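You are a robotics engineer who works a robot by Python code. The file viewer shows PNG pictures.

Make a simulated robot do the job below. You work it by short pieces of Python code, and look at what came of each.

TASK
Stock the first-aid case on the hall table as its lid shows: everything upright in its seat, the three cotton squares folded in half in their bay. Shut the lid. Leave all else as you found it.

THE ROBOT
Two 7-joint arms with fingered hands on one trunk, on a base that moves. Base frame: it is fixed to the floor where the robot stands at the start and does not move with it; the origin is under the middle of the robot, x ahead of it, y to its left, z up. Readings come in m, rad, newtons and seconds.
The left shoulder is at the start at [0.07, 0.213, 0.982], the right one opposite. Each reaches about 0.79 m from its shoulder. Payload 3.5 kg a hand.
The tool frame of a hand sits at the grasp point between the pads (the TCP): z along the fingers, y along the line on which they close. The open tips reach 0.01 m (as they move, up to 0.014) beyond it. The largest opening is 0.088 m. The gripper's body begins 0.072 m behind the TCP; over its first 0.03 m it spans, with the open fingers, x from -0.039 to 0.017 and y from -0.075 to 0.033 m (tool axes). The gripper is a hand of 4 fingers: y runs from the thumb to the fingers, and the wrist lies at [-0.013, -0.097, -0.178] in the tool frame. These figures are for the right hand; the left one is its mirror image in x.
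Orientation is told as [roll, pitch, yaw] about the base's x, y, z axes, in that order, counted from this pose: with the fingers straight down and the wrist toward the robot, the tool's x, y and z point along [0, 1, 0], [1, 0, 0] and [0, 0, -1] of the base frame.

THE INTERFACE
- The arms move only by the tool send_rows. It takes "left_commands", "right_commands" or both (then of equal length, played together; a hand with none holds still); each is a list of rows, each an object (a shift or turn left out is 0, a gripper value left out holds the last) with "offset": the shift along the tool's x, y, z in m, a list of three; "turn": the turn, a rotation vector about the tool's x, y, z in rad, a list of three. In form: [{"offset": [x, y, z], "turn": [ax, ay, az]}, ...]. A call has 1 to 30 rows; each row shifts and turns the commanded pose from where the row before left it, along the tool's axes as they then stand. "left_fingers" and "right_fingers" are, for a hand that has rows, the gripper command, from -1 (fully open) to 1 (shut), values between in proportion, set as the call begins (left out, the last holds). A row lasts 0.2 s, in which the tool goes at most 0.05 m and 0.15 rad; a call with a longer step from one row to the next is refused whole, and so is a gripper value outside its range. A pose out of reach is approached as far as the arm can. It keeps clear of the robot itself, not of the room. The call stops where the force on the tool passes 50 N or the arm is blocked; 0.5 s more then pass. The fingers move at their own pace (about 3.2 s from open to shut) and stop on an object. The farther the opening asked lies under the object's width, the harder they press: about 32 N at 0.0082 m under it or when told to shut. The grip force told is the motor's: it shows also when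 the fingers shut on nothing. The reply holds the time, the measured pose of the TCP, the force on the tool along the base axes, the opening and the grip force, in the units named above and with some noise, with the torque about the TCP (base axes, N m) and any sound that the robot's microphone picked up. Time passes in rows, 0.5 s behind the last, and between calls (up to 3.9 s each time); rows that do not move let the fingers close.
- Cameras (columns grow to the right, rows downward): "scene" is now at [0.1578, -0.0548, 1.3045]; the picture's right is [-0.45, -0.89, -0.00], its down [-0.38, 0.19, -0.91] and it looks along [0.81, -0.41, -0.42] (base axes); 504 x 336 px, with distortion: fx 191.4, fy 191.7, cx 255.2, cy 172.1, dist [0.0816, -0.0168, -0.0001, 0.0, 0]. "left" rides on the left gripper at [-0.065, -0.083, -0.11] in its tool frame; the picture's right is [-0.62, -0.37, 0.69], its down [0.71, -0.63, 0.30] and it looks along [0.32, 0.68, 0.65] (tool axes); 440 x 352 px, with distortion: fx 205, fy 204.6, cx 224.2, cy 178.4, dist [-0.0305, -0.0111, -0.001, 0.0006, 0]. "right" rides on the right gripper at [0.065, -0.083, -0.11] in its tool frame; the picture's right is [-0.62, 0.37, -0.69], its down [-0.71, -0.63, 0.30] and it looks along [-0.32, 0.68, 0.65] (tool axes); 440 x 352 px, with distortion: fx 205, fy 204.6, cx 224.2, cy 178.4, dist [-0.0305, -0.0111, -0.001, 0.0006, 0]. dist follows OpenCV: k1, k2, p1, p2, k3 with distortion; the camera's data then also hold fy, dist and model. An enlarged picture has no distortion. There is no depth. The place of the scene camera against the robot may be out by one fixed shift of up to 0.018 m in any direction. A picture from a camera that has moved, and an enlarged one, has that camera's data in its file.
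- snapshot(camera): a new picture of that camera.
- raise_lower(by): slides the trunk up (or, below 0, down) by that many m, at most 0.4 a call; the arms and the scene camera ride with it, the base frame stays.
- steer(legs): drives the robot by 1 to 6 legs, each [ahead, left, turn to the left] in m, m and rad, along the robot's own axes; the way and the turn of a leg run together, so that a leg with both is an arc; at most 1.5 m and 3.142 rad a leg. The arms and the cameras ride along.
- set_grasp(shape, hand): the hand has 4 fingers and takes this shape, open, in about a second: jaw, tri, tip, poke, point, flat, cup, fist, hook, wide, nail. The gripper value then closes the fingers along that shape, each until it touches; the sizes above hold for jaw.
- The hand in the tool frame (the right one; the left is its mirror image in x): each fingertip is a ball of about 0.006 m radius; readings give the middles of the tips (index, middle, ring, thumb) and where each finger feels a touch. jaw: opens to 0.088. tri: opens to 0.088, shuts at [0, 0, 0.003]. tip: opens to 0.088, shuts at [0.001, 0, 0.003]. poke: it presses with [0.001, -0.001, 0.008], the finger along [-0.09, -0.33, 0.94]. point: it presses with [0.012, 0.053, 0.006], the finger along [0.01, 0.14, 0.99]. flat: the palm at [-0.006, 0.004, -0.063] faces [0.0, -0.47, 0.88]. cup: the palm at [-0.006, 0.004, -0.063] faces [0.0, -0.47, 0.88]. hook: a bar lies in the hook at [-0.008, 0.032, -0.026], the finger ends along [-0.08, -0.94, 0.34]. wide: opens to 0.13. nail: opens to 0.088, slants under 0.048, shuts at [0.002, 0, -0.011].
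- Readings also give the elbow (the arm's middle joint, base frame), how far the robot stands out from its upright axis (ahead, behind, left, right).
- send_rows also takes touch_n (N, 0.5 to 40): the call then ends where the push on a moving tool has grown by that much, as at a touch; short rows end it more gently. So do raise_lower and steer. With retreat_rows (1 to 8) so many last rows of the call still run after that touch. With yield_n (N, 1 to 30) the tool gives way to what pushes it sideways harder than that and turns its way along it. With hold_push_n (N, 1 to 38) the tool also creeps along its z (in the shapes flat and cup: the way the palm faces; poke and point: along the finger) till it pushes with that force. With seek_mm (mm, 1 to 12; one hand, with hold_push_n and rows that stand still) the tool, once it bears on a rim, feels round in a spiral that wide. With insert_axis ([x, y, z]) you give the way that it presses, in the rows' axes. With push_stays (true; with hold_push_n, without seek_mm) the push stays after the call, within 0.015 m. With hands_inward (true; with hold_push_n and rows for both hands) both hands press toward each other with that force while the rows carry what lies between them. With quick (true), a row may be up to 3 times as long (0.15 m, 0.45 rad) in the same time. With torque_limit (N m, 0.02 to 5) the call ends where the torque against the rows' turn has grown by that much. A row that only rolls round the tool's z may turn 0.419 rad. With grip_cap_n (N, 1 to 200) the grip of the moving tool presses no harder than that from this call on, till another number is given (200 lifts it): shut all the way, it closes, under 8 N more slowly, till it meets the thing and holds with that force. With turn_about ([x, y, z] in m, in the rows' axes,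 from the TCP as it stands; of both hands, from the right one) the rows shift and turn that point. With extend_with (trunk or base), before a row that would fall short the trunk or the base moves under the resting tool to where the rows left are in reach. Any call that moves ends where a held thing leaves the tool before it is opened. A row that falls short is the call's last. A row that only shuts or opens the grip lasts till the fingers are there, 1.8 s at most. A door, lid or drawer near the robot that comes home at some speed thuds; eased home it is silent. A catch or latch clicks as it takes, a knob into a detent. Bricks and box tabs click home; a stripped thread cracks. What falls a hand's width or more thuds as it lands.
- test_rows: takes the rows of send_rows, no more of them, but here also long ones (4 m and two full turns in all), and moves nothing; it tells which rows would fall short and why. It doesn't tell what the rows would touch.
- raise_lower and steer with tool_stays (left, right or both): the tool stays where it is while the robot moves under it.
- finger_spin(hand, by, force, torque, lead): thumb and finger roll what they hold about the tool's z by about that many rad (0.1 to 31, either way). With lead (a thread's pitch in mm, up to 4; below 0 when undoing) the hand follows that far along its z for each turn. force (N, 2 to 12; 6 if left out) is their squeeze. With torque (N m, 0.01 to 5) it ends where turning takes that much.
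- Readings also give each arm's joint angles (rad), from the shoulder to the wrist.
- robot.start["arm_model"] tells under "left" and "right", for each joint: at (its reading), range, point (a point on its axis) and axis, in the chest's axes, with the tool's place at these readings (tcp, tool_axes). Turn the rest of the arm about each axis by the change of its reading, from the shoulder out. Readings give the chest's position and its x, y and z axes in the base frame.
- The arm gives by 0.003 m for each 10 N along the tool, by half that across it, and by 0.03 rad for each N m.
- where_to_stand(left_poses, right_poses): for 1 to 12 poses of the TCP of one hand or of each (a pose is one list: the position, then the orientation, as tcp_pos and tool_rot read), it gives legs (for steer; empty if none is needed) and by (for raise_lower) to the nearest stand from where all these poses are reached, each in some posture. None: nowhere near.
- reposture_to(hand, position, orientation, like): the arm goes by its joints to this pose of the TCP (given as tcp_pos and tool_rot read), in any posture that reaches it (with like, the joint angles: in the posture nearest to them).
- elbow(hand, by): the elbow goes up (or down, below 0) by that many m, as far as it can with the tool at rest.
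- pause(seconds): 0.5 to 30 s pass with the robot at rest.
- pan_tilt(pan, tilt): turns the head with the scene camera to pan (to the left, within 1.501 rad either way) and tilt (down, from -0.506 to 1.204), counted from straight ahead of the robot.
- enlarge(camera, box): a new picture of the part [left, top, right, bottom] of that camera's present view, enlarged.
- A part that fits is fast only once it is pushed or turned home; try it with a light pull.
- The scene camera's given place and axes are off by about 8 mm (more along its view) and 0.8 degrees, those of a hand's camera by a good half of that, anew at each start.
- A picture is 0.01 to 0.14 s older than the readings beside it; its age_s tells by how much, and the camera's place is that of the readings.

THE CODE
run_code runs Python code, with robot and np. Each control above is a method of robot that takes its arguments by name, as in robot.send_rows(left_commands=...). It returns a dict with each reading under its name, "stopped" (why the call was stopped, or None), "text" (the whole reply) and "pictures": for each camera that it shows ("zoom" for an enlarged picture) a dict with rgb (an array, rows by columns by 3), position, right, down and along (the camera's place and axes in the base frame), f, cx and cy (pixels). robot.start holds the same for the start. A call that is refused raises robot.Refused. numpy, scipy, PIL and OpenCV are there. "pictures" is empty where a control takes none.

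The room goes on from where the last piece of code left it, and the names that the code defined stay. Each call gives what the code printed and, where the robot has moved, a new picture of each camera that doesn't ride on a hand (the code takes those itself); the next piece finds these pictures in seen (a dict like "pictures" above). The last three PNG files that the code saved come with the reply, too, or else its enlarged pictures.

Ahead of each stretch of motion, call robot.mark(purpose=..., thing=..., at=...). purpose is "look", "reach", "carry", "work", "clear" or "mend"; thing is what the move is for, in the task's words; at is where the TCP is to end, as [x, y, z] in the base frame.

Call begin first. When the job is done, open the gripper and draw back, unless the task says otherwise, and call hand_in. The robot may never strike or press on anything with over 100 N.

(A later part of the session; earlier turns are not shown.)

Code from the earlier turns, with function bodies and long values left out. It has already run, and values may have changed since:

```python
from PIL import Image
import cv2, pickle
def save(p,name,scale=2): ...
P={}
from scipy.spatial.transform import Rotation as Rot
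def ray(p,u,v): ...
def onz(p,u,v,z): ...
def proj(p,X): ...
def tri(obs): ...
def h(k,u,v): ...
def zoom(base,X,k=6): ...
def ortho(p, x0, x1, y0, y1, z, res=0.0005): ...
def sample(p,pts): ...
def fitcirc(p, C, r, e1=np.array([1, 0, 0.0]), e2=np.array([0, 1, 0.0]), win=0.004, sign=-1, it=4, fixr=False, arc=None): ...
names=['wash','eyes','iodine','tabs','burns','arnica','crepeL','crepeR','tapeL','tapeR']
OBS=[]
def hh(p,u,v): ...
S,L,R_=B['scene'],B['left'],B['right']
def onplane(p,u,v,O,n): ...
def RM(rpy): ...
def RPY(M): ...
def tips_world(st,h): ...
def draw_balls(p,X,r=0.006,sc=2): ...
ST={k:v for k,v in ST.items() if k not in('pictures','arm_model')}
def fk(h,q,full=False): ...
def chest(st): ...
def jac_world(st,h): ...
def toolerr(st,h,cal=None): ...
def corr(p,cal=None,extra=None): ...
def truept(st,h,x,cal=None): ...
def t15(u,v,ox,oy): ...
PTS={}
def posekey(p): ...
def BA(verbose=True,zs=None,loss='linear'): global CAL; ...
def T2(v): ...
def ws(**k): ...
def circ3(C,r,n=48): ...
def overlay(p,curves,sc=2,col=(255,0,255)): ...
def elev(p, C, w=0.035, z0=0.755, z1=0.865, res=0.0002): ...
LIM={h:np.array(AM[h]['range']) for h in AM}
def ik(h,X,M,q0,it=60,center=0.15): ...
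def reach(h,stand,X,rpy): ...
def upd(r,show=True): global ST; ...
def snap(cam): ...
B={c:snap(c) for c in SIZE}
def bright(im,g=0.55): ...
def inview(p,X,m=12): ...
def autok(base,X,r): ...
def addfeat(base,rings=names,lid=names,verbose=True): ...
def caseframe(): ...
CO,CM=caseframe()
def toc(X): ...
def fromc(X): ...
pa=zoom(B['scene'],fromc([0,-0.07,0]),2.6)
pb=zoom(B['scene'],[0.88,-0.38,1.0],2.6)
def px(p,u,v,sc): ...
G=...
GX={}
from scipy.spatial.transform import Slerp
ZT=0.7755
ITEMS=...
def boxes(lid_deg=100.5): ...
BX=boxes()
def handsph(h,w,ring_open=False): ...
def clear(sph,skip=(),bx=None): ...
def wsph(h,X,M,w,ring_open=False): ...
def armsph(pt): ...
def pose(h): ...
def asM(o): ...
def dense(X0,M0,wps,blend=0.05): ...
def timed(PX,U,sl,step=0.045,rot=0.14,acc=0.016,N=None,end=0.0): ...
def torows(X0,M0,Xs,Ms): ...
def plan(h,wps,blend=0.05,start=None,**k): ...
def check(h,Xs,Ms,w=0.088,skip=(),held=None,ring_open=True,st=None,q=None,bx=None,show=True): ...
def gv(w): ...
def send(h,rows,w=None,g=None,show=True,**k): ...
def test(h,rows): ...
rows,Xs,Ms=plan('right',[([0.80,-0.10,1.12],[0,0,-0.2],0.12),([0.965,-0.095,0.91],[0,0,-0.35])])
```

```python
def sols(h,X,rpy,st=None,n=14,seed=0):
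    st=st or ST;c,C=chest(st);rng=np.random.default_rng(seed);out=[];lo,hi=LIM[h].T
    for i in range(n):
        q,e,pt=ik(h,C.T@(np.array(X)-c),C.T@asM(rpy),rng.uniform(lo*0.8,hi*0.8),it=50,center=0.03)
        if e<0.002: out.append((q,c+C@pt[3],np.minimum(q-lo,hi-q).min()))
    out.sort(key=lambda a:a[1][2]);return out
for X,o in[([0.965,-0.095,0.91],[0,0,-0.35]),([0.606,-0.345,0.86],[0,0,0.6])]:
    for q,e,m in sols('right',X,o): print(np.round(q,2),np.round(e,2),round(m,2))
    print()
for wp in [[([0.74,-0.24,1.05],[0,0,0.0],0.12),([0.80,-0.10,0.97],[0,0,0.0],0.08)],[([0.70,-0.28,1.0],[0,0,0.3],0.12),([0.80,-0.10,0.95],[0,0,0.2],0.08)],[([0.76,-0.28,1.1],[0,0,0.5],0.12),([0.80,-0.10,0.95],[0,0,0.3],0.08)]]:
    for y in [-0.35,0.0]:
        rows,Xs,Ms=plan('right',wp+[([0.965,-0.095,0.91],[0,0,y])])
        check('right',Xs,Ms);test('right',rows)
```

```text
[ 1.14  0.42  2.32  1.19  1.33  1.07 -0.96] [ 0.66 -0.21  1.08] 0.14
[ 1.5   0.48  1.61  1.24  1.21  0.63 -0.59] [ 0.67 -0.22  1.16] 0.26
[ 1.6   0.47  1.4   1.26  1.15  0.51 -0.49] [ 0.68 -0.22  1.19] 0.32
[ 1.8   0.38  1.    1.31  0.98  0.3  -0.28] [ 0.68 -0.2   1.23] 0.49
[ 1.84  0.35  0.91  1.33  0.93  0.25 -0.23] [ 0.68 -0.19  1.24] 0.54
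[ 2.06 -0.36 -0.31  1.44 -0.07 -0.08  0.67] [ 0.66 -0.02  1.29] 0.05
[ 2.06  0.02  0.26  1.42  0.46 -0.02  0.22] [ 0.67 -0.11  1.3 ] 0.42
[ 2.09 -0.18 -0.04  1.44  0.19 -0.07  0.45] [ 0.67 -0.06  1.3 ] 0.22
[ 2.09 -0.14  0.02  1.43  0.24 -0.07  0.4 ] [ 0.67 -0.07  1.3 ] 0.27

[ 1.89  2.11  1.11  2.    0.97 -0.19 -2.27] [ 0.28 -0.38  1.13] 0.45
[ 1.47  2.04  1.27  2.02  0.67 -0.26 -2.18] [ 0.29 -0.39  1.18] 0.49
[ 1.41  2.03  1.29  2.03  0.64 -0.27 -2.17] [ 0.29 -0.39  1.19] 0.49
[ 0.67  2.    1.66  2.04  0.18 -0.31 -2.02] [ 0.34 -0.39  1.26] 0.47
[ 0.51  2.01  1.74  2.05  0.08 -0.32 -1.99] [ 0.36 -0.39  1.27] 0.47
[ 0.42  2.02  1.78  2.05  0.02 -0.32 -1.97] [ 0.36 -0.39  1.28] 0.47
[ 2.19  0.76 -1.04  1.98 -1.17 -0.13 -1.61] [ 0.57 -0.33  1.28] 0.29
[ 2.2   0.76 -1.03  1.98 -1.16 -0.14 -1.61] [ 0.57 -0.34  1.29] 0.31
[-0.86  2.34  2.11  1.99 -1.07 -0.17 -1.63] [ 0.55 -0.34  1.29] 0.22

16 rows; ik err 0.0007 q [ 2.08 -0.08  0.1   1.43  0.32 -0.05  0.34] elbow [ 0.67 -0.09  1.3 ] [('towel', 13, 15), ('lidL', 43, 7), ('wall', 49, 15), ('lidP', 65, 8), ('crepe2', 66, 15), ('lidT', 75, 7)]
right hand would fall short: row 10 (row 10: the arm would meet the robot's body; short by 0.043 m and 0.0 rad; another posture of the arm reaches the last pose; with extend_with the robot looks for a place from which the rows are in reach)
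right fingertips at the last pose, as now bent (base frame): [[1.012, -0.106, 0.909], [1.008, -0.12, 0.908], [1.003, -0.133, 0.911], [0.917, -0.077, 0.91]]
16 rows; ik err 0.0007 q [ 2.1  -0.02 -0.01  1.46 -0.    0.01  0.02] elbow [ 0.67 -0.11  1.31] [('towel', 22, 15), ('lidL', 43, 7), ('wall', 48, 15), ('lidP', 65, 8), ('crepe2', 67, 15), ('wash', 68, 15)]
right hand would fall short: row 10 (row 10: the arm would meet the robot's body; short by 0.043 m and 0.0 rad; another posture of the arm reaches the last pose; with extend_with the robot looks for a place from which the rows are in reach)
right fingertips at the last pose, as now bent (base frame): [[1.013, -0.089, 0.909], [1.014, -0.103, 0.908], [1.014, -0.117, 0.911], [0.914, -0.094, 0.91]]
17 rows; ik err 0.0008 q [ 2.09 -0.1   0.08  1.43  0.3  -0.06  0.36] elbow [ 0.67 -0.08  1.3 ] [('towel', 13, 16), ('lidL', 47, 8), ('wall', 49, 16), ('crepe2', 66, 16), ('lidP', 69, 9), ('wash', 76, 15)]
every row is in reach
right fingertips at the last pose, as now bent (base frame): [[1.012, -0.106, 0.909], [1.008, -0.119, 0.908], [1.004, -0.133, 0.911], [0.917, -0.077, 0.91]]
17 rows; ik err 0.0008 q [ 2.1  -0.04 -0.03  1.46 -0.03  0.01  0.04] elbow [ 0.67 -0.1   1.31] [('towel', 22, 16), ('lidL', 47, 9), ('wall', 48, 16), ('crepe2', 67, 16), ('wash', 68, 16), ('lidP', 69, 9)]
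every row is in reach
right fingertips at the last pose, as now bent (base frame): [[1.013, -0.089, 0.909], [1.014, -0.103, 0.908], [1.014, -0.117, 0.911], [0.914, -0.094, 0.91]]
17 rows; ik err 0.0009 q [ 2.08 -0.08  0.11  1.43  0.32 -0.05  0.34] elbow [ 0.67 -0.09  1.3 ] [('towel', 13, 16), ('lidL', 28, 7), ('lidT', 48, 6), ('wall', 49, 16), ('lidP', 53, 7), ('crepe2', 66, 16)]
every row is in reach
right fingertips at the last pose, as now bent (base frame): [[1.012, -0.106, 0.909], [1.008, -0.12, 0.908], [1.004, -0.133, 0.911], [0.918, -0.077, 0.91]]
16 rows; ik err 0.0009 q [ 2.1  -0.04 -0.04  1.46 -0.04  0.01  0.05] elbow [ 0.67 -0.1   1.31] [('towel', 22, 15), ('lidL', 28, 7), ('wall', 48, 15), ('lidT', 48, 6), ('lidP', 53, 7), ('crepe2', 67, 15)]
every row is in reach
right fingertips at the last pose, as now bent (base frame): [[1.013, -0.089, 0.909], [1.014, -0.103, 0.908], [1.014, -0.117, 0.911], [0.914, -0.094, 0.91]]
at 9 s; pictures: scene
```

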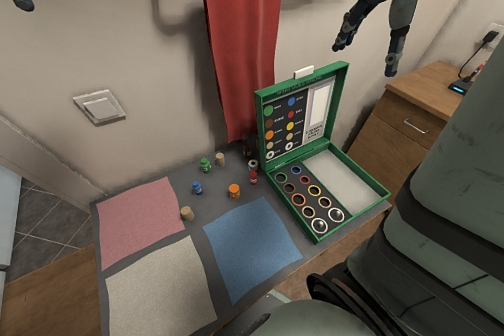

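```python
robot.mark(purpose='reach',thing='crepe roll',at=[0.985,-0.11,0.822])
upd(robot.set_grasp(shape='tri',hand='right'));print(ST['right_fingertips'])
wp=[([0.70,-0.28,1.0],[0,0,0.3],0.12),([0.80,-0.10,0.95],[0,0,0.15],0.08),([0.975,-0.10,0.885],[0,0,-0.3])]
rows,Xs,Ms=plan('right',wp);check('right',Xs,Ms,w=0.056)
t=robot.test_rows(right_commands=rows)['text'];print(t)
if t.startswith('every'):
    send('right',rows,w=0.056);print(ST['right_fingertips'],ST['right_elbow'])
    B={c:snap(c) for c in ['scene','right']}
    save(B['scene'],'scene.png');Image.fromarray(cv2.resize(bright(B['right']['rgb'],0.7),None,fx=2.5,fy=2.5,interpolation=cv2.INTER_CUBIC)).save('right.png')
```

```text
t 9.8 stopped None base [0.3304, 0.0982, -0.004] chest [0.3321, 0.0989, 1.182]
  left [0.8384, 0.0941, 1.375] [0.003, 0.009, 0.006] F [-0.2, 0.1, -0.5] w 0.0877 g 0.1 q [2.834, -0.316, 0.487, 0.838, 0.792, -1.251, -0.229]
  right [0.6558, -0.2801, 1.2936] [0.004, 0.004, -0.009] F [-0.2, 0.2, 0.0] w 0.0865 g 0.1 q [2.96, -0.246, -1.45, 1.841, -1.431, -0.714, -0.024]
[[0.007, 0.0492, 0.0017], [-0.006, 0.0504, 0.0029], [-0.021, -0.006, -0.0435], [0.0, -0.0503, 0.0008]]
18 rows; ik err 0.0008 q [ 2.   -0.07  0.07  1.35  0.26 -0.03  0.29] elbow [ 0.68 -0.09  1.28] [('towel', 10, 17), ('crepe2', 41, 17), ('lidL', 43, 9), ('wall', 47, 17), ('wash', 55, 17), ('lidP', 69, 9)]
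every row is in reach
right fingertips at the last pose, as now bent (base frame): [[1.024, -0.107, 0.884], [1.02, -0.12, 0.883], [0.963, -0.117, 0.929], [0.927, -0.084, 0.885]]
t 14.3 stopped None base [0.3304, 0.0983, -0.004] chest [0.334, 0.0995, 1.1824]
  left [0.8385, 0.0945, 1.3747] [0.003, 0.009, 0.006] F [-0.2, 0.6, -0.4] w 0.0877 g 0.1 q [2.841, -0.312, 0.494, 0.846, 0.796, -1.248, -0.229]
  right [0.9748, -0.0991, 0.8862] [-0.002, -0.001, -0.3] F [-0.1, -0.1, -0.4] w 0.0573 g 0.2 q [2.018, -0.161, -0.059, 1.384, 0.15, -0.037, 0.407]
  > right joints allow a turn about the tool's z of: [1.222, -1.396]
[[0.0075, 0.0341, 0.0036], [-0.0072, 0.0341, 0.0034], [-0.021, -0.0058, -0.0464], [0.0003, -0.0338, 0.0031]] [0.6749, -0.0671, 1.283]
at 14 s; pictures: scene, scene.png, right.png
```

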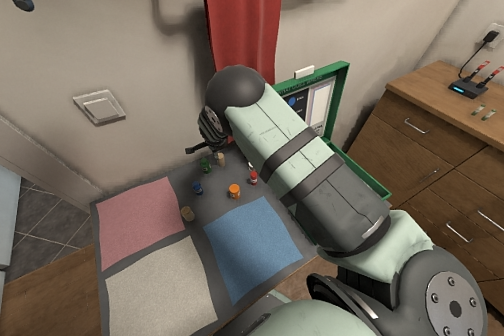

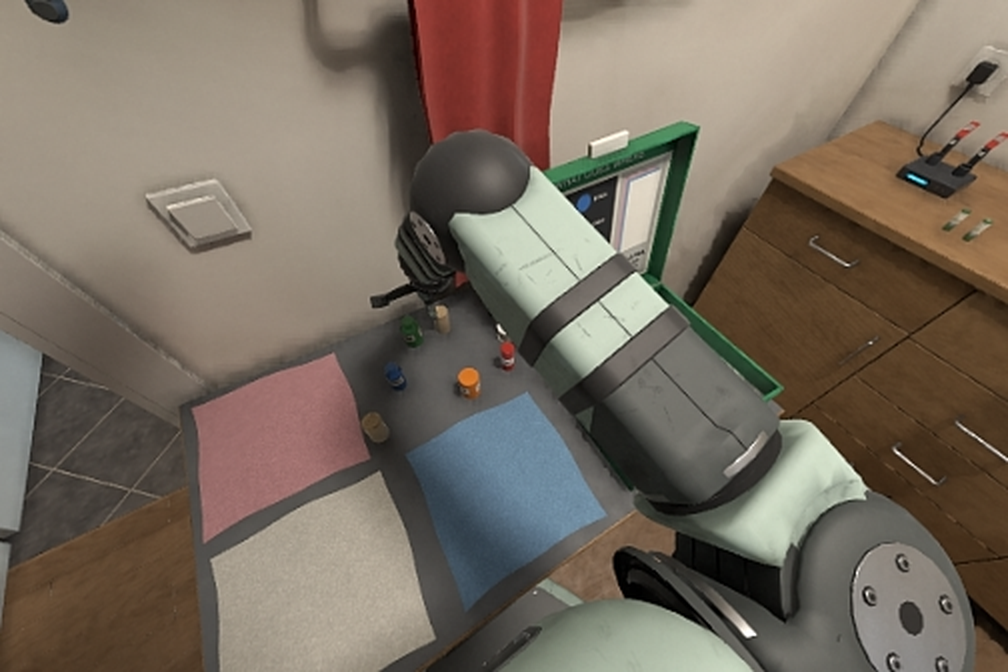

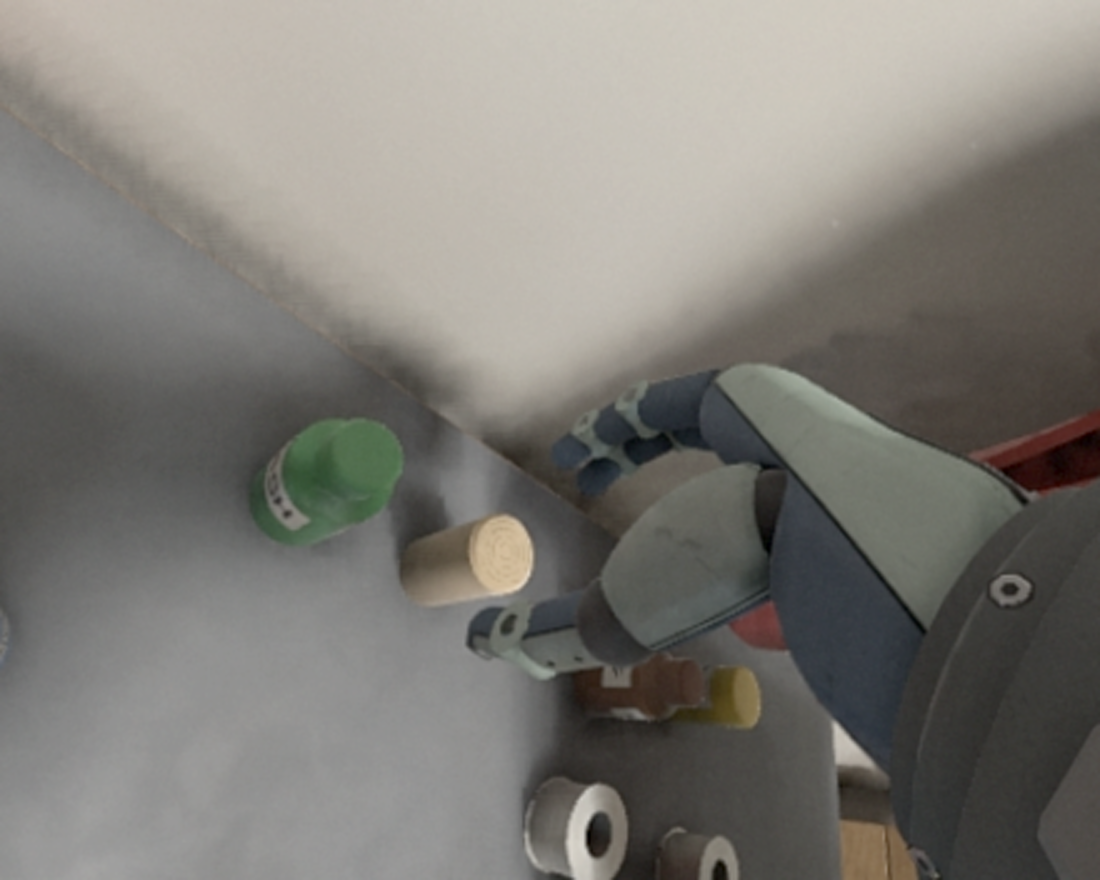

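```python
def item_top(base,n,rt=None,sign=0,win=0.004,show=None):
    x,y,r,hh_,z0=ITEMS[n];X=np.array([x,y,z0+hh_]);rt=rt or r
    p=zoom(base,X-[0,0,hh_*0.3],autok(base,X,max(r,hh_*0.45)));cp=corr(p)
    f=fitcirc(cp,X,rt,win=win,sign=sign)
    return p,f
def cyl(n,rt=None):
    x,y,r,hh_,z0=ITEMS[n];return [circ3([x,y,z0],r),circ3([x,y,z0+hh_],rt or r)]
CAPR={'wash':0.0122,'eyes':0.0097,'iodine':0.011}
cb=corr(B['right'])
print(onz(*px(B['right'],598,833,2.5),ZT+0.03),onz(*px(B['right'],720,872,2.5),ZT+0.03),onz(*px(B['right'],742,697,2.5),ZT+0.056),onz(*px(B['right'],502,555,2.5),ZT+0.06))
ITEMS['tape2']=[*onz(*px(B['right'],720,872,2.5),ZT+0.03)[:2],0.02,0.03,ZT]
ITEMS['arnica'][:2]=onz(*px(B['right'],742,697,2.5),ZT+0.056)[:2];ITEMS['arnica'][3]=0.056
p1=zoom(B['right'],[0.985,-0.08,0.81],3);p2=zoom(B['right'],[0.93,-0.27,0.80],3)
P['h1a']=p1;P['h1b']=p2
cv=sum([cyl(n,CAPR.get(n)) for n in ITEMS],[])
Image.fromarray(overlay(corr(p1),cv,2.5)).save('z1.png');q=corr(p2);q['rgb']=bright(q['rgb'],0.7);Image.fromarray(overlay(q,cv,2.5)).save('z2.png')
```

```text
[ 0.897  -0.2226  0.8055] [ 0.8866 -0.3285  0.8055] [ 0.9758 -0.3066  0.8315] [ 0.9849 -0.1132  0.8355]
at 14 s; pictures: z1.png, z2.png
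```

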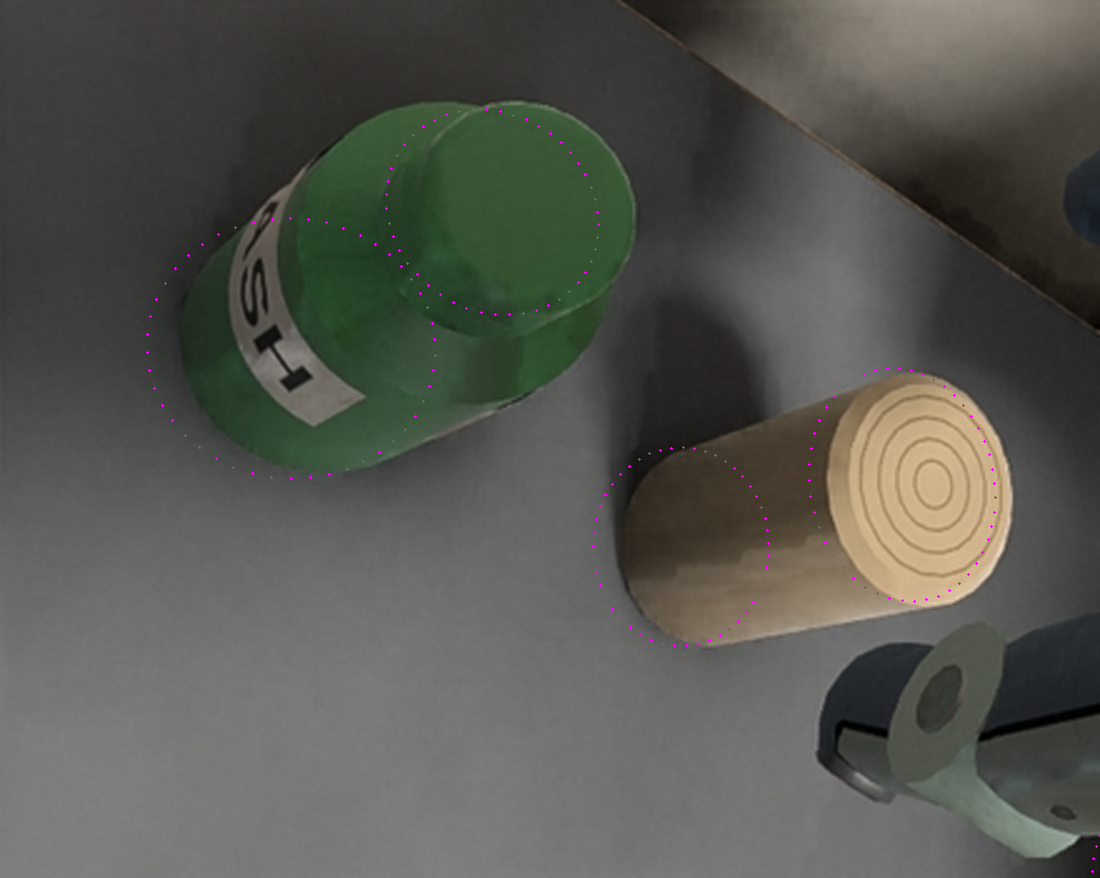

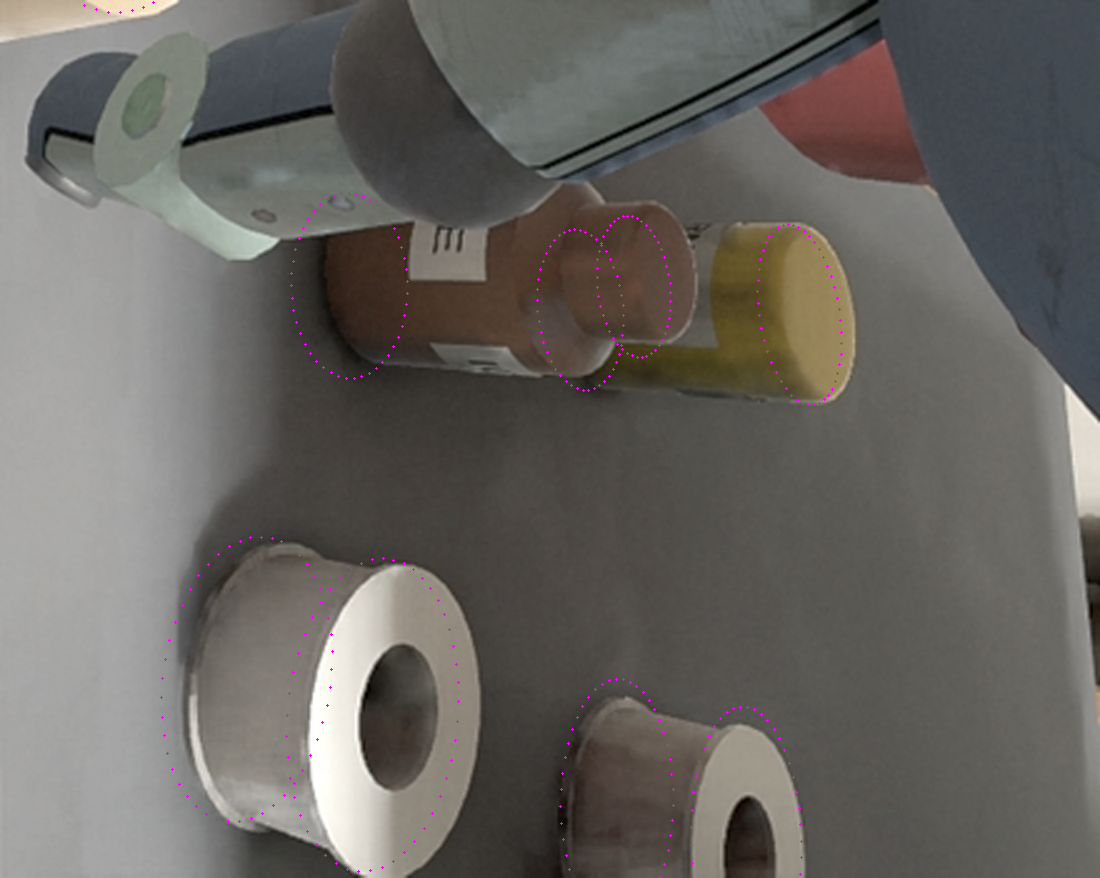

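```python
def addman(p,name,u,v,sc,sig=1.0): OBS.append((p,name,(u+0.5)/sc-0.5,(v+0.5)/sc-0.5,sig))
for k in ['tape1','tabs','iod','burns','crepe2','wash','pegL','pegR']:
    for a,u,v,s in G[k]: addman(P[a],'top_'+k,u,v,s,1.0 if k in('tape1','crepe2','pegL','pegR') else 1.6)
addman(P['h1a'],'top_crepe2',934,483,2.5);addman(P['h1a'],'top_wash',531,208,2.5,2.0)
addman(P['h1b'],'top_tape1',399,716,2.5);addman(P['h1b'],'top_iod',661,271,2.5,2.5)
addman(P['behind1'],'top_crepe2',118,507,2.5);addman(P['behind1'],'top_tape1',616,622,2.5);addman(P['behind1'],'top_iod',524,361,2.5,1.5)
f=BA()
for k,v in PTS.items():
    if not k.startswith('lid'): print(k,v)
print(toolerr(ST,'right'))
```

```text
cost 25.82678292465346 rms 0.25948204737231334 tips [-1.3  0.6 -0.2 -0.2  1.1  0.5 -0.4  0.2  1.6  0.1 -0.2 -0.3 -0.7  0.6  0.1  0.  -0.4 -0.5  0.5  0.7]
{'scene': array([-0.0024,  0.0059,  0.0077,  0.0029, -0.0018,  0.0108,  0.0071, -0.0083, -0.0011]), 'left': array([ 0.0011,  0.0021, -0.0038, -0.0013,  0.0014,  0.0007,  0.0003, -0.0023,  0.0035, -0.0027, -0.0008,  0.001 ,  0.0014]), 'right': array([ 0.0034,  0.0007,  0.0013, -0.0022,  0.0004, -0.0086, -0.0008, -0.0049,  0.0034,  0.0026, -0.0042,  0.0007, -0.0005])}
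left [ 0.4268 -0.0718  1.2855] [ 0.2 -0.5 -0.  -0.5 -0.1 -0.3] 0.42 17
right [ 0.2447 -0.3145  1.2039] [-0.1  0.3  0.1  0.1 -0.3  0. ] 0.17 20
right [ 0.5743 -0.2145  1.4036] [-0.1  0.1  0.2  0.1  0.   0. ] 0.23 12
right [ 0.9151 -0.012   0.9952] [-0.   0.2 -0.3  0.2  0.2  0.2] 0.42 4
scene [ 0.1563 -0.0015  1.2694] [ 0.1 -0.   0.   0.1 -0.3  0.2] 0.19 28
scene [0.4589 0.052  1.4504] [-0.1 -0.1 -0.  -0.   0.2 -0.3] 0.22 31
ring_arnica [ 0.662  -0.3462  0.807 ]
ring_burns [ 0.6641 -0.2713  0.807 ]
ring_crepeL [ 0.6081 -0.2698  0.8069]
ring_crepeR [ 0.6061 -0.3448  0.8069]
ring_eyes [ 0.774  -0.3494  0.807 ]
ring_iodine [ 0.72   -0.2728  0.807 ]
ring_tabs [ 0.718  -0.3478  0.807 ]
ring_tapeL [ 0.5523 -0.2683  0.807 ]
ring_tapeR [ 0.5502 -0.3432  0.807 ]
ring_wash [ 0.776  -0.2744  0.807 ]
top_burns [ 0.8192 -0.0884  0.8314]
top_crepe2 [ 0.9848 -0.112   0.8359]
top_iod [ 0.9644 -0.2314  0.8441]
top_pegL [ 0.5514 -0.2675  0.8307]
top_pegR [ 0.5486 -0.3416  0.8313]
top_tabs [ 0.8265 -0.1789  0.8434]
top_tape1 [ 0.8954 -0.2188  0.8074]
top_wash [ 0.9882 -0.0446  0.8431]
(array([-0.0015,  0.0045, -0.0016]), array([0.0036, 0.004 , 0.0086]))
at 14 s; pictures: none, as the robot has not moved
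```

```python
ZT=0.777;CO,CM=caseframe();BX=boxes()
for k in ITEMS: ITEMS[k][4]=ZT
for k,n in [('burns','burns'),('crepe2','crepe2'),('iod','iodine'),('tabs','tabs'),('tape1','tape1'),('wash','wash')]: ITEMS[n][:2]=PTS['top_'+k][:2].tolist()
ITEMS['tape2'][:2]=onz(*px(P['h1b'],750,858,2.5),ZT+0.03)[:2].tolist();ITEMS['arnica'][:2]=onz(*px(P['h1b'],812,312,2.5),ZT+0.058)[:2].tolist();ITEMS['arnica'][3]=0.058
print(ITEMS)
def handsph(h,w,ring_open=False):
    S_=[];yt=w/2+0.006;tri_=ST[h+'_shape'] in('tri','tip')
    for x,o in((0.007,False),(-0.007,False),(-0.023,tri_)):
        y=yt
        pts=np.array([[x,y,0.003,0.006],[x,0.55*y+0.022,-0.025,0.008],[x-0.001,0.25*y+0.028,-0.05,0.009],[x-0.002,0.02,-0.078,0.012]])
        if o: pts=np.array([[-0.021,-0.006,-0.045,0.006],[-0.022,0.008,-0.032,0.008],[-0.023,0.026,-0.045,0.009],[-0.026,0.02,-0.078,0.012]])
        for a,b in zip(pts[:-1],pts[1:]): S_+=[a,(a*2+b)/3,(a+2*b)/3]
        S_.append(pts[-1])
    pts=np.array([[0,-yt,0.003,0.0065],[0,-(0.7*yt+0.014),-0.025,0.009],[0,-(0.3*yt+0.028),-0.05,0.014],[-0.003,-0.046,-0.08,0.022]])
    for a,b in zip(pts[:-1],pts[1:]): S_+=[a,(a*2+b)/3,(a+2*b)/3]
    S_.append(pts[-1])
    for x in(-0.018,-0.003):
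        for y,z in((0.008,-0.09),(-0.02,-0.1),(-0.05,-0.105)): S_.append([x,y,z,0.022])
    S_+=[[-0.013,-0.066,-0.137,0.042],[-0.013,-0.097,-0.178,0.046],[0.068,-0.09,-0.118,0.027],[0.04,-0.1,-0.15,0.025]]
    S_=np.array(S_,float)
    if h=='left': S_[:,0]*=-1
    return S_
def told(h,X,o,q0=None,st=None):
    # told pose that puts the true tool at X,o
    st=st or ST;c,C=chest(st);M=asM(o);q,e,pt=ik(h,C.T@(np.array(X)-c),C.T@M,st[h+'_joint angles'] if q0 is None else q0,it=30,center=0.05)
    s={'chest position':st['chest position'],'chest axes':st['chest axes'],h+'_joint angles':q};dv,dw=toolerr(s,h)
    return np.array(X)-dv,Rot.from_rotvec(-dw).as_matrix()@M
X,M=told('right',[*ITEMS['crepe2'][:2],0.824],[0,0,0.15])
rows,Xs,Ms=plan('right',[(X+[0,0,0.03],M,0.02),(X,M)],acc=0.008);check('right',Xs,Ms,w=0.05)
t=robot.test_rows(right_commands=rows)['text'];print(t,X)
if t.startswith('every'):
    send('right',rows,w=0.048)
    b=snap('right');p=zoom(b,[*ITEMS['crepe2'][:2],0.82],2.5);Image.fromarray(overlay(corr(p),cyl('crepe2'),2)).save('z1.png')
```

```text
{'wash': [0.9882208809467027, -0.04460198022195023, 0.019, 0.066, 0.777], 'eyes': [0.908, 0.027, 0.015, 0.068, 0.777], 'crepe1': [0.82, 0.088, 0.016, 0.06, 0.777], 'crepe2': [0.9847923342160356, -0.11197168187658949, 0.016, 0.06, 0.777], 'burns': [0.8191630741226168, -0.08836171236278524, 0.019, 0.056, 0.777], 'tabs': [0.8265336730964645, -0.17886258394537208, 0.013, 0.066, 0.777], 'iodine': [0.9643512017597694, -0.23135133070113484, 0.017, 0.068, 0.777], 'tape1': [0.8953863595999827, -0.21881863787823289, 0.02, 0.03, 0.777], 'arnica': [0.9741358203532968, -0.30185218733067287, 0.017, 0.058, 0.777], 'tape2': [0.8824443887572191, -0.3238478672325007, 0.02, 0.03, 0.777]}
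10 rows; ik err 0.0 q [ 1.8   0.13  0.08  1.17 -0.06 -0.   -0.27] elbow [ 0.69 -0.15  1.22] [('towel', 0, 8), ('crepe2', 8, 8), ('lidL', 35, 9), ('wall', 36, 8), ('lidP', 37, 7), ('table', 38, 9)]
every row is in reach
right fingertips at the last pose, as now bent (base frame): [[1.019, -0.105, 0.821], [1.021, -0.119, 0.822], [0.983, -0.138, 0.871], [0.952, -0.122, 0.822]] [ 0.9861 -0.1171  0.8251]
t 16.8 stopped None base [0.3304, 0.0983, -0.004] chest [0.3339, 0.0992, 1.1824]
  left [0.8381, 0.0943, 1.375] [0.003, 0.009, 0.006] F [-0.3, 0.5, -0.3] w 0.0877 g 0.1 q [2.843, -0.312, 0.494, 0.846, 0.798, -1.248, -0.229]
  right [0.9855, -0.1173, 0.8249] [-0.005, -0.002, 0.145] F [-0.1, -0.2, 0.0] w 0.048 g 0.1 q [1.806, -0.01, -0.176, 1.182, -0.239, 0.031, -0.045]
  > right joints allow a turn about the tool's z of: [1.396, -0.698]
at 17 s; pictures: scene, z1.png
```

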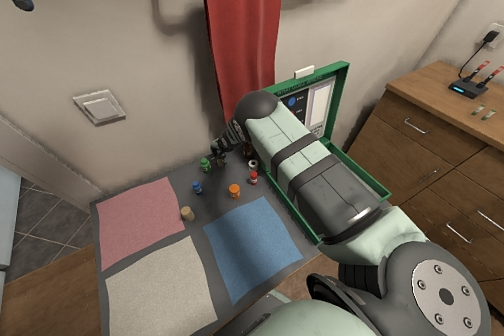

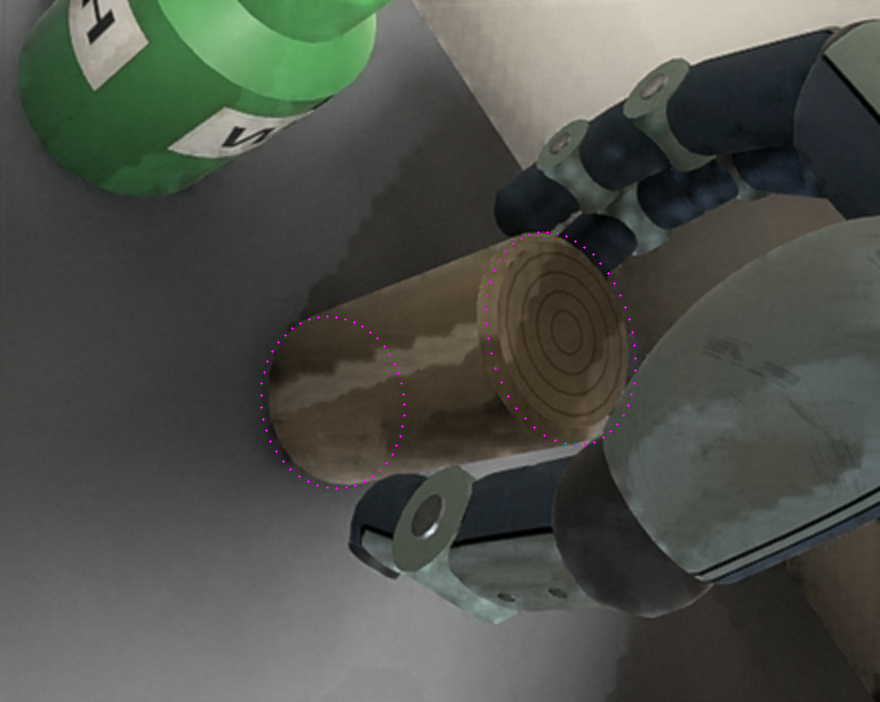

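```python
addman(p,'top_crepe2',567,333,2,0.8)
send('right',[{}],g=1.0,grip_cap_n=8)
print(ST['right_fingertips'],[k for k in ST.keys()])
b=snap('right');p=zoom(b,[*ITEMS['crepe2'][:2],0.82],2.5);Image.fromarray(overlay(corr(p),cyl('crepe2'),2)).save('z1.png')
```

```text
t 18.7 stopped None base [0.3304, 0.0983, -0.004] chest [0.334, 0.0992, 1.1824]
  left [0.8383, 0.0942, 1.3749] [0.003, 0.009, 0.006] F [-0.4, 0.6, -0.3] w 0.0877 g 0.1 q [2.841, -0.312, 0.494, 0.846, 0.798, -1.248, -0.229]
  right [0.986, -0.1176, 0.825] [-0.005, 0.0, 0.143] F [0.2, -0.1, -0.1] w 0.026 g 6.1 q [1.805, -0.01, -0.176, 1.178, -0.239, 0.03, -0.045]
  > left_mean force: [-0.3, 0.64, -0.38]
  > right_mean force: [0.1, -0.13, 0.16]
  > right_touch: [[0.006, 0.0156, 0.0038], [-0.0055, 0.0143, 0.0031], -, [0.0004, -0.0159, 0.002]]
  > right joints allow a turn about the tool's z of: [1.396, -0.698]
[[0.0065, 0.0177, 0.0042], [-0.0066, 0.0169, 0.0027], [-0.0211, -0.0061, -0.0522], [0.0002, -0.0209, 0.0027]] ['stopped', 'time', 'left_tcp_pos', 'left_tool_rot', 'left_contact_force', 'left_mean force', 'left_moment', 'left_width', 'left_grasp_force', 'left_shape', 'left_fingertips', 'left_joint angles', 'left_elbow', 'right_tcp_pos', 'right_tool_rot', 'right_contact_force', 'right_mean force', 'right_moment', 'right_width', 'right_grasp_force', 'right_shape', 'right_fingertips', 'right_touch', 'right_joint angles', 'right_elbow', "right joints allow a turn about the tool's z of", 'trunk travel left (down, up)', 'robot x, y, heading', 'stands out', 'chest position', 'chest axes', 'head pan, tilt']
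at 19 s; pictures: scene, z1.png
```

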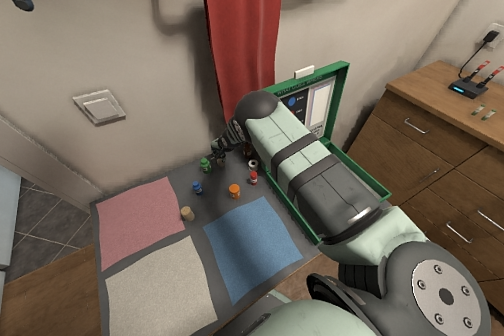

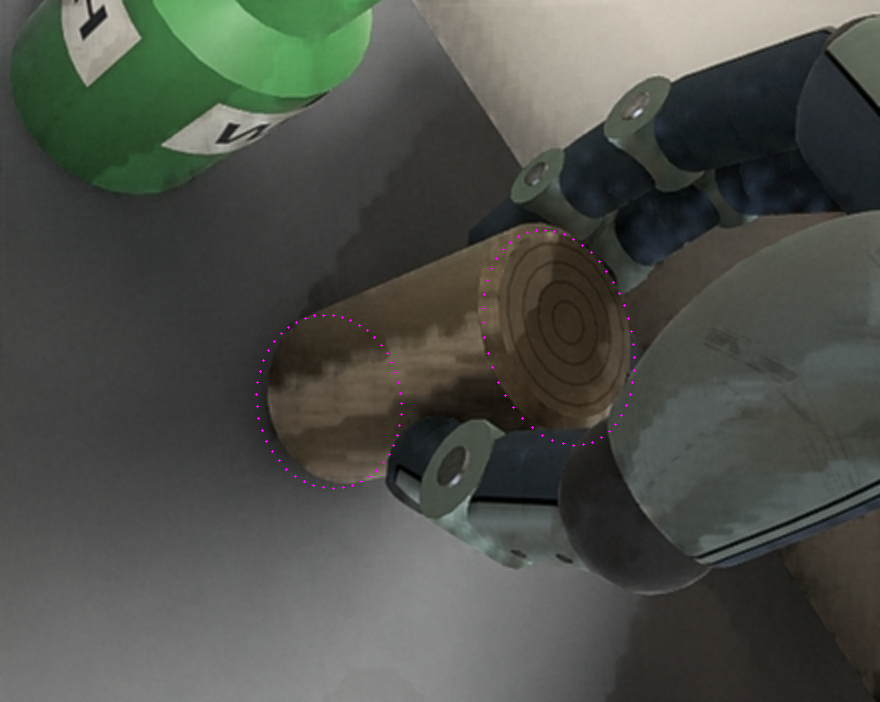

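```python
def draw_sph(p,sp,sc=3,crop=None):
    im=cv2.resize(bright(p['rgb'],0.7),None,fx=sc,fy=sc,interpolation=cv2.INTER_CUBIC).copy();mask=np.zeros(im.shape[:2],np.uint8)
    for s in sp:
        x=s[:3];d=x-p['position'];D=np.linalg.norm(d);d/=D
        if d@p['along']<0.45 or D<s[3]*1.2: continue
        a=np.cross(d,[0.3,0.2,1]);a/=np.linalg.norm(a);b=np.cross(d,a);an=np.linspace(0,2*np.pi,30)
        uv=(proj(p,x+s[3]*(np.cos(an)[:,None]*a+np.sin(an)[:,None]*b))+0.5)*sc-0.5
        cv2.fillPoly(mask,[np.clip(uv,-3000,5000).astype(np.int32)],255)
    im[cv2.Canny(mask,50,100)>0]=(255,0,255);return im
s0=dict(P['s0']);s0['cam']='scene';s0['st']={k:v for k,v in robot.start.items() if k not in('pictures','arm_model')}
def both(st,wl=0.088,wr=0.088):
    o=[]
    for h,w in(('left',wl),('right',wr)):
        X=np.array(st[h+'_tcp_pos']);dv,dw=toolerr(st,h);o.append(wsph(h,X+dv,RM(st[h+'_tool_rot']),w))
    return np.vstack(o)
Image.fromarray(draw_sph(corr(s0),both(s0['st']),3)).save('o.png')
b=snap('scene');p=zoom(b,[0.92,-0.09,0.92],4);Image.fromarray(draw_sph(corr(p),both(ST,wr=0.026),2)).save('o2.png')
b=snap('left');save(b,'left.png')
```

```text
at 19 s; pictures: o.png, o2.png, left.png
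```

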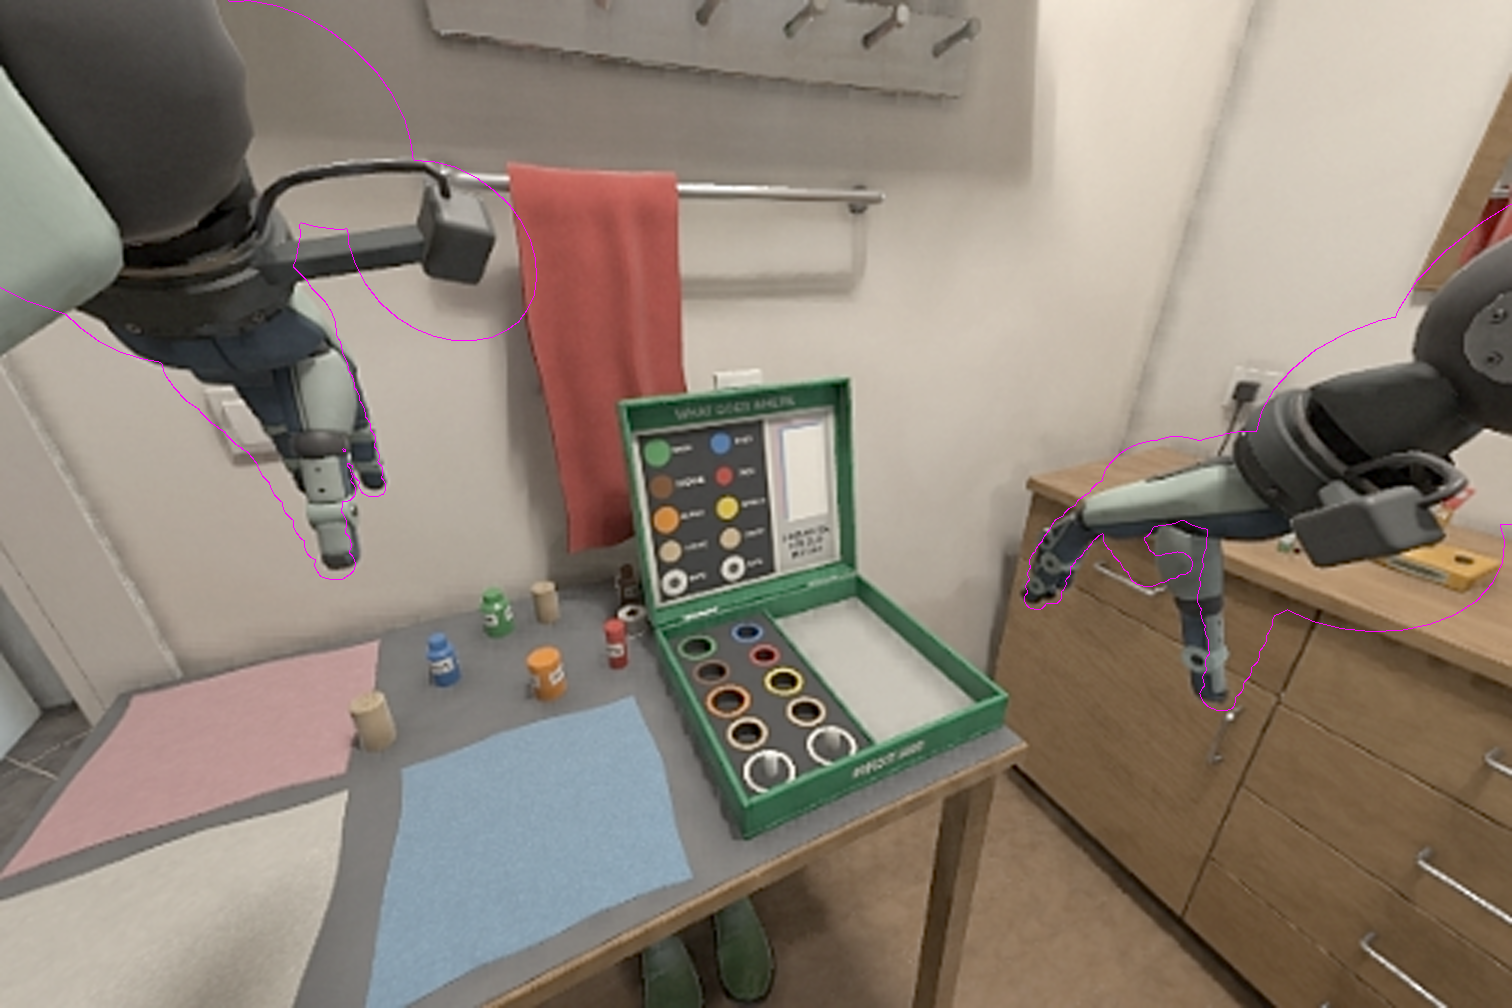

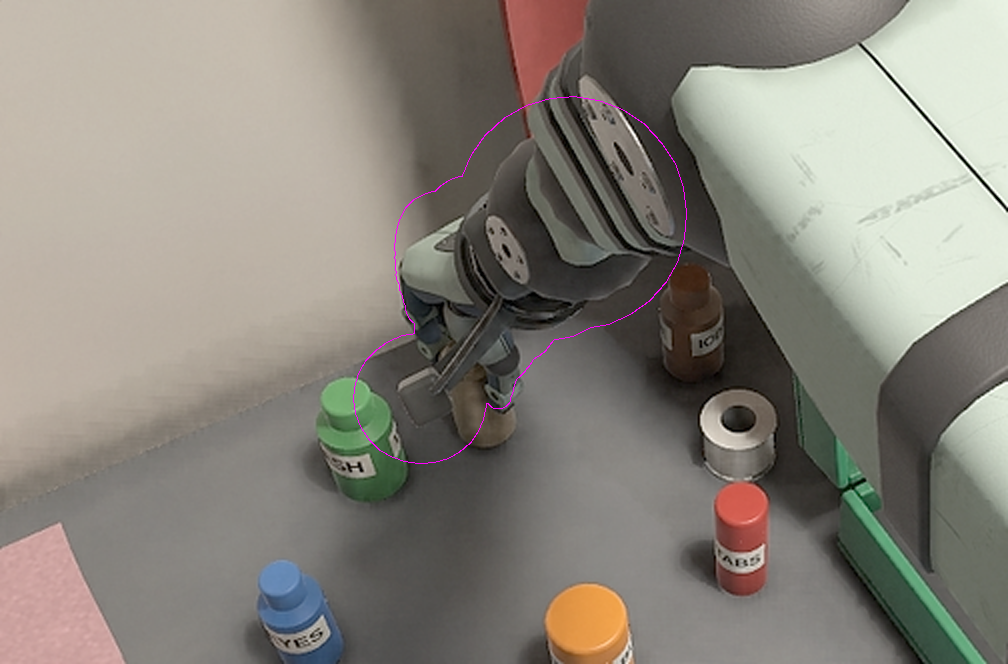

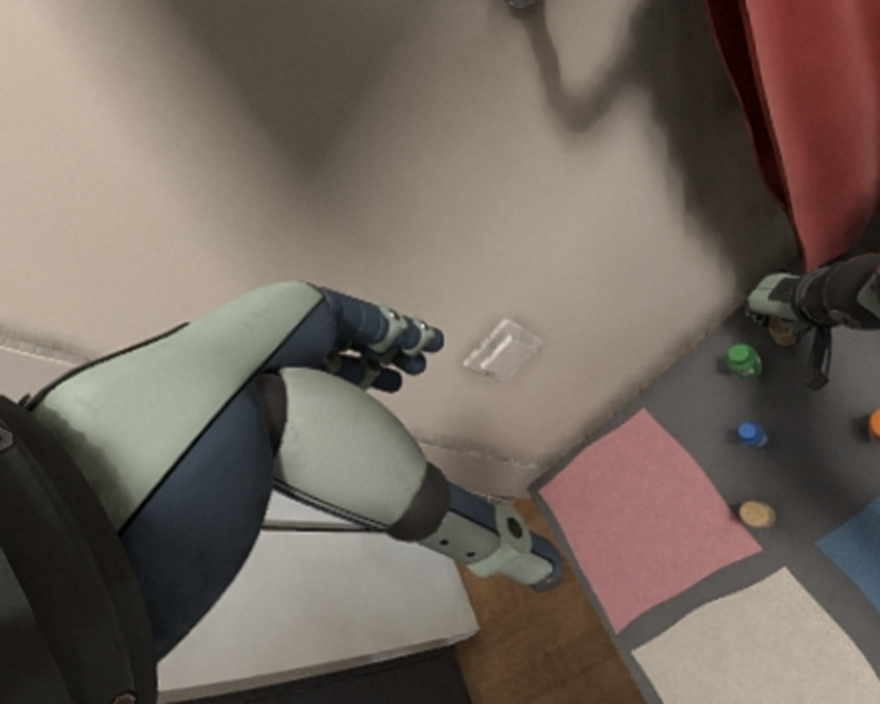

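```python
st0=s0['st'];X0=np.array(st0['right_tcp_pos'])+toolerr(st0,'right')[0];M0=RM(st0['right_tool_rot'])
def intool(u,v,x): 
    X=onplane(*px(s0,u,v,3),X0+M0[:,0]*x,M0[:,0]);return np.round(M0.T@(X-X0),3)
for n,u,v,x in [('tip',1030,597,0.005),('pip',1055,545,0.005),('knuckle top',1082,505,0.005),('knuckle bot',1100,535,0.005),('back mid',1160,477,-0.005),('back end',1232,462,-0.01),('palm low',1250,537,0),
 ('thumb base L',1158,545,0),('thumb base R',1222,545,0),('thumb mid L',1180,610,0),('thumb mid R',1222,610,0),('thumb tip',1210,692,0),
 ('flange top',1275,392,-0.013),('flange top2',1237,450,-0.013),('flange bot',1300,530,-0.013),('neck top',1370,368,-0.013),('neck bot',1420,450,-0.013),('wrist L',1418,335,-0.013),('wrist top',1490,255,-0.013),('wrist bot',1490,432,-0.013),
 ('cam1',1293,520,0.065),('cam2',1320,566,0.065),('cam3',1443,535,0.065),('cam4',1420,490,0.065),('cable',1440,457,0.05)]: print(n,intool(u,v,x))
```

```text
tip [0.005 0.056 0.005]
pip [ 0.005  0.047 -0.038]
knuckle top [ 0.005  0.037 -0.069]
knuckle bot [ 0.005  0.022 -0.056]
back mid [-0.005  0.007 -0.094]
back end [-0.01  -0.018 -0.109]
palm low [-0.    -0.039 -0.081]
thumb base L [-0.    -0.004 -0.061]
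thumb base R [-0.    -0.03  -0.073]
thumb mid L [ 0.    -0.023 -0.032]
thumb mid R [-0.    -0.039 -0.042]
thumb tip [-0.    -0.046  0.003]
flange top [-0.013 -0.022 -0.142]
flange top2 [-0.013 -0.017 -0.114]
flange bot [-0.013 -0.049 -0.086]
neck top [-0.013 -0.048 -0.156]
neck bot [-0.013 -0.071 -0.13 ]
wrist L [-0.013 -0.057 -0.17 ]
wrist top [-0.013 -0.065 -0.196]
wrist bot [-0.013 -0.085 -0.14 ]
cam1 [ 0.065 -0.073 -0.118]
cam2 [ 0.065 -0.084 -0.106]
cam3 [ 0.065 -0.104 -0.126]
cam4 [ 0.065 -0.096 -0.137]
cable [ 0.05  -0.093 -0.144]
at 19 s; pictures: none, as the robot has not moved
```

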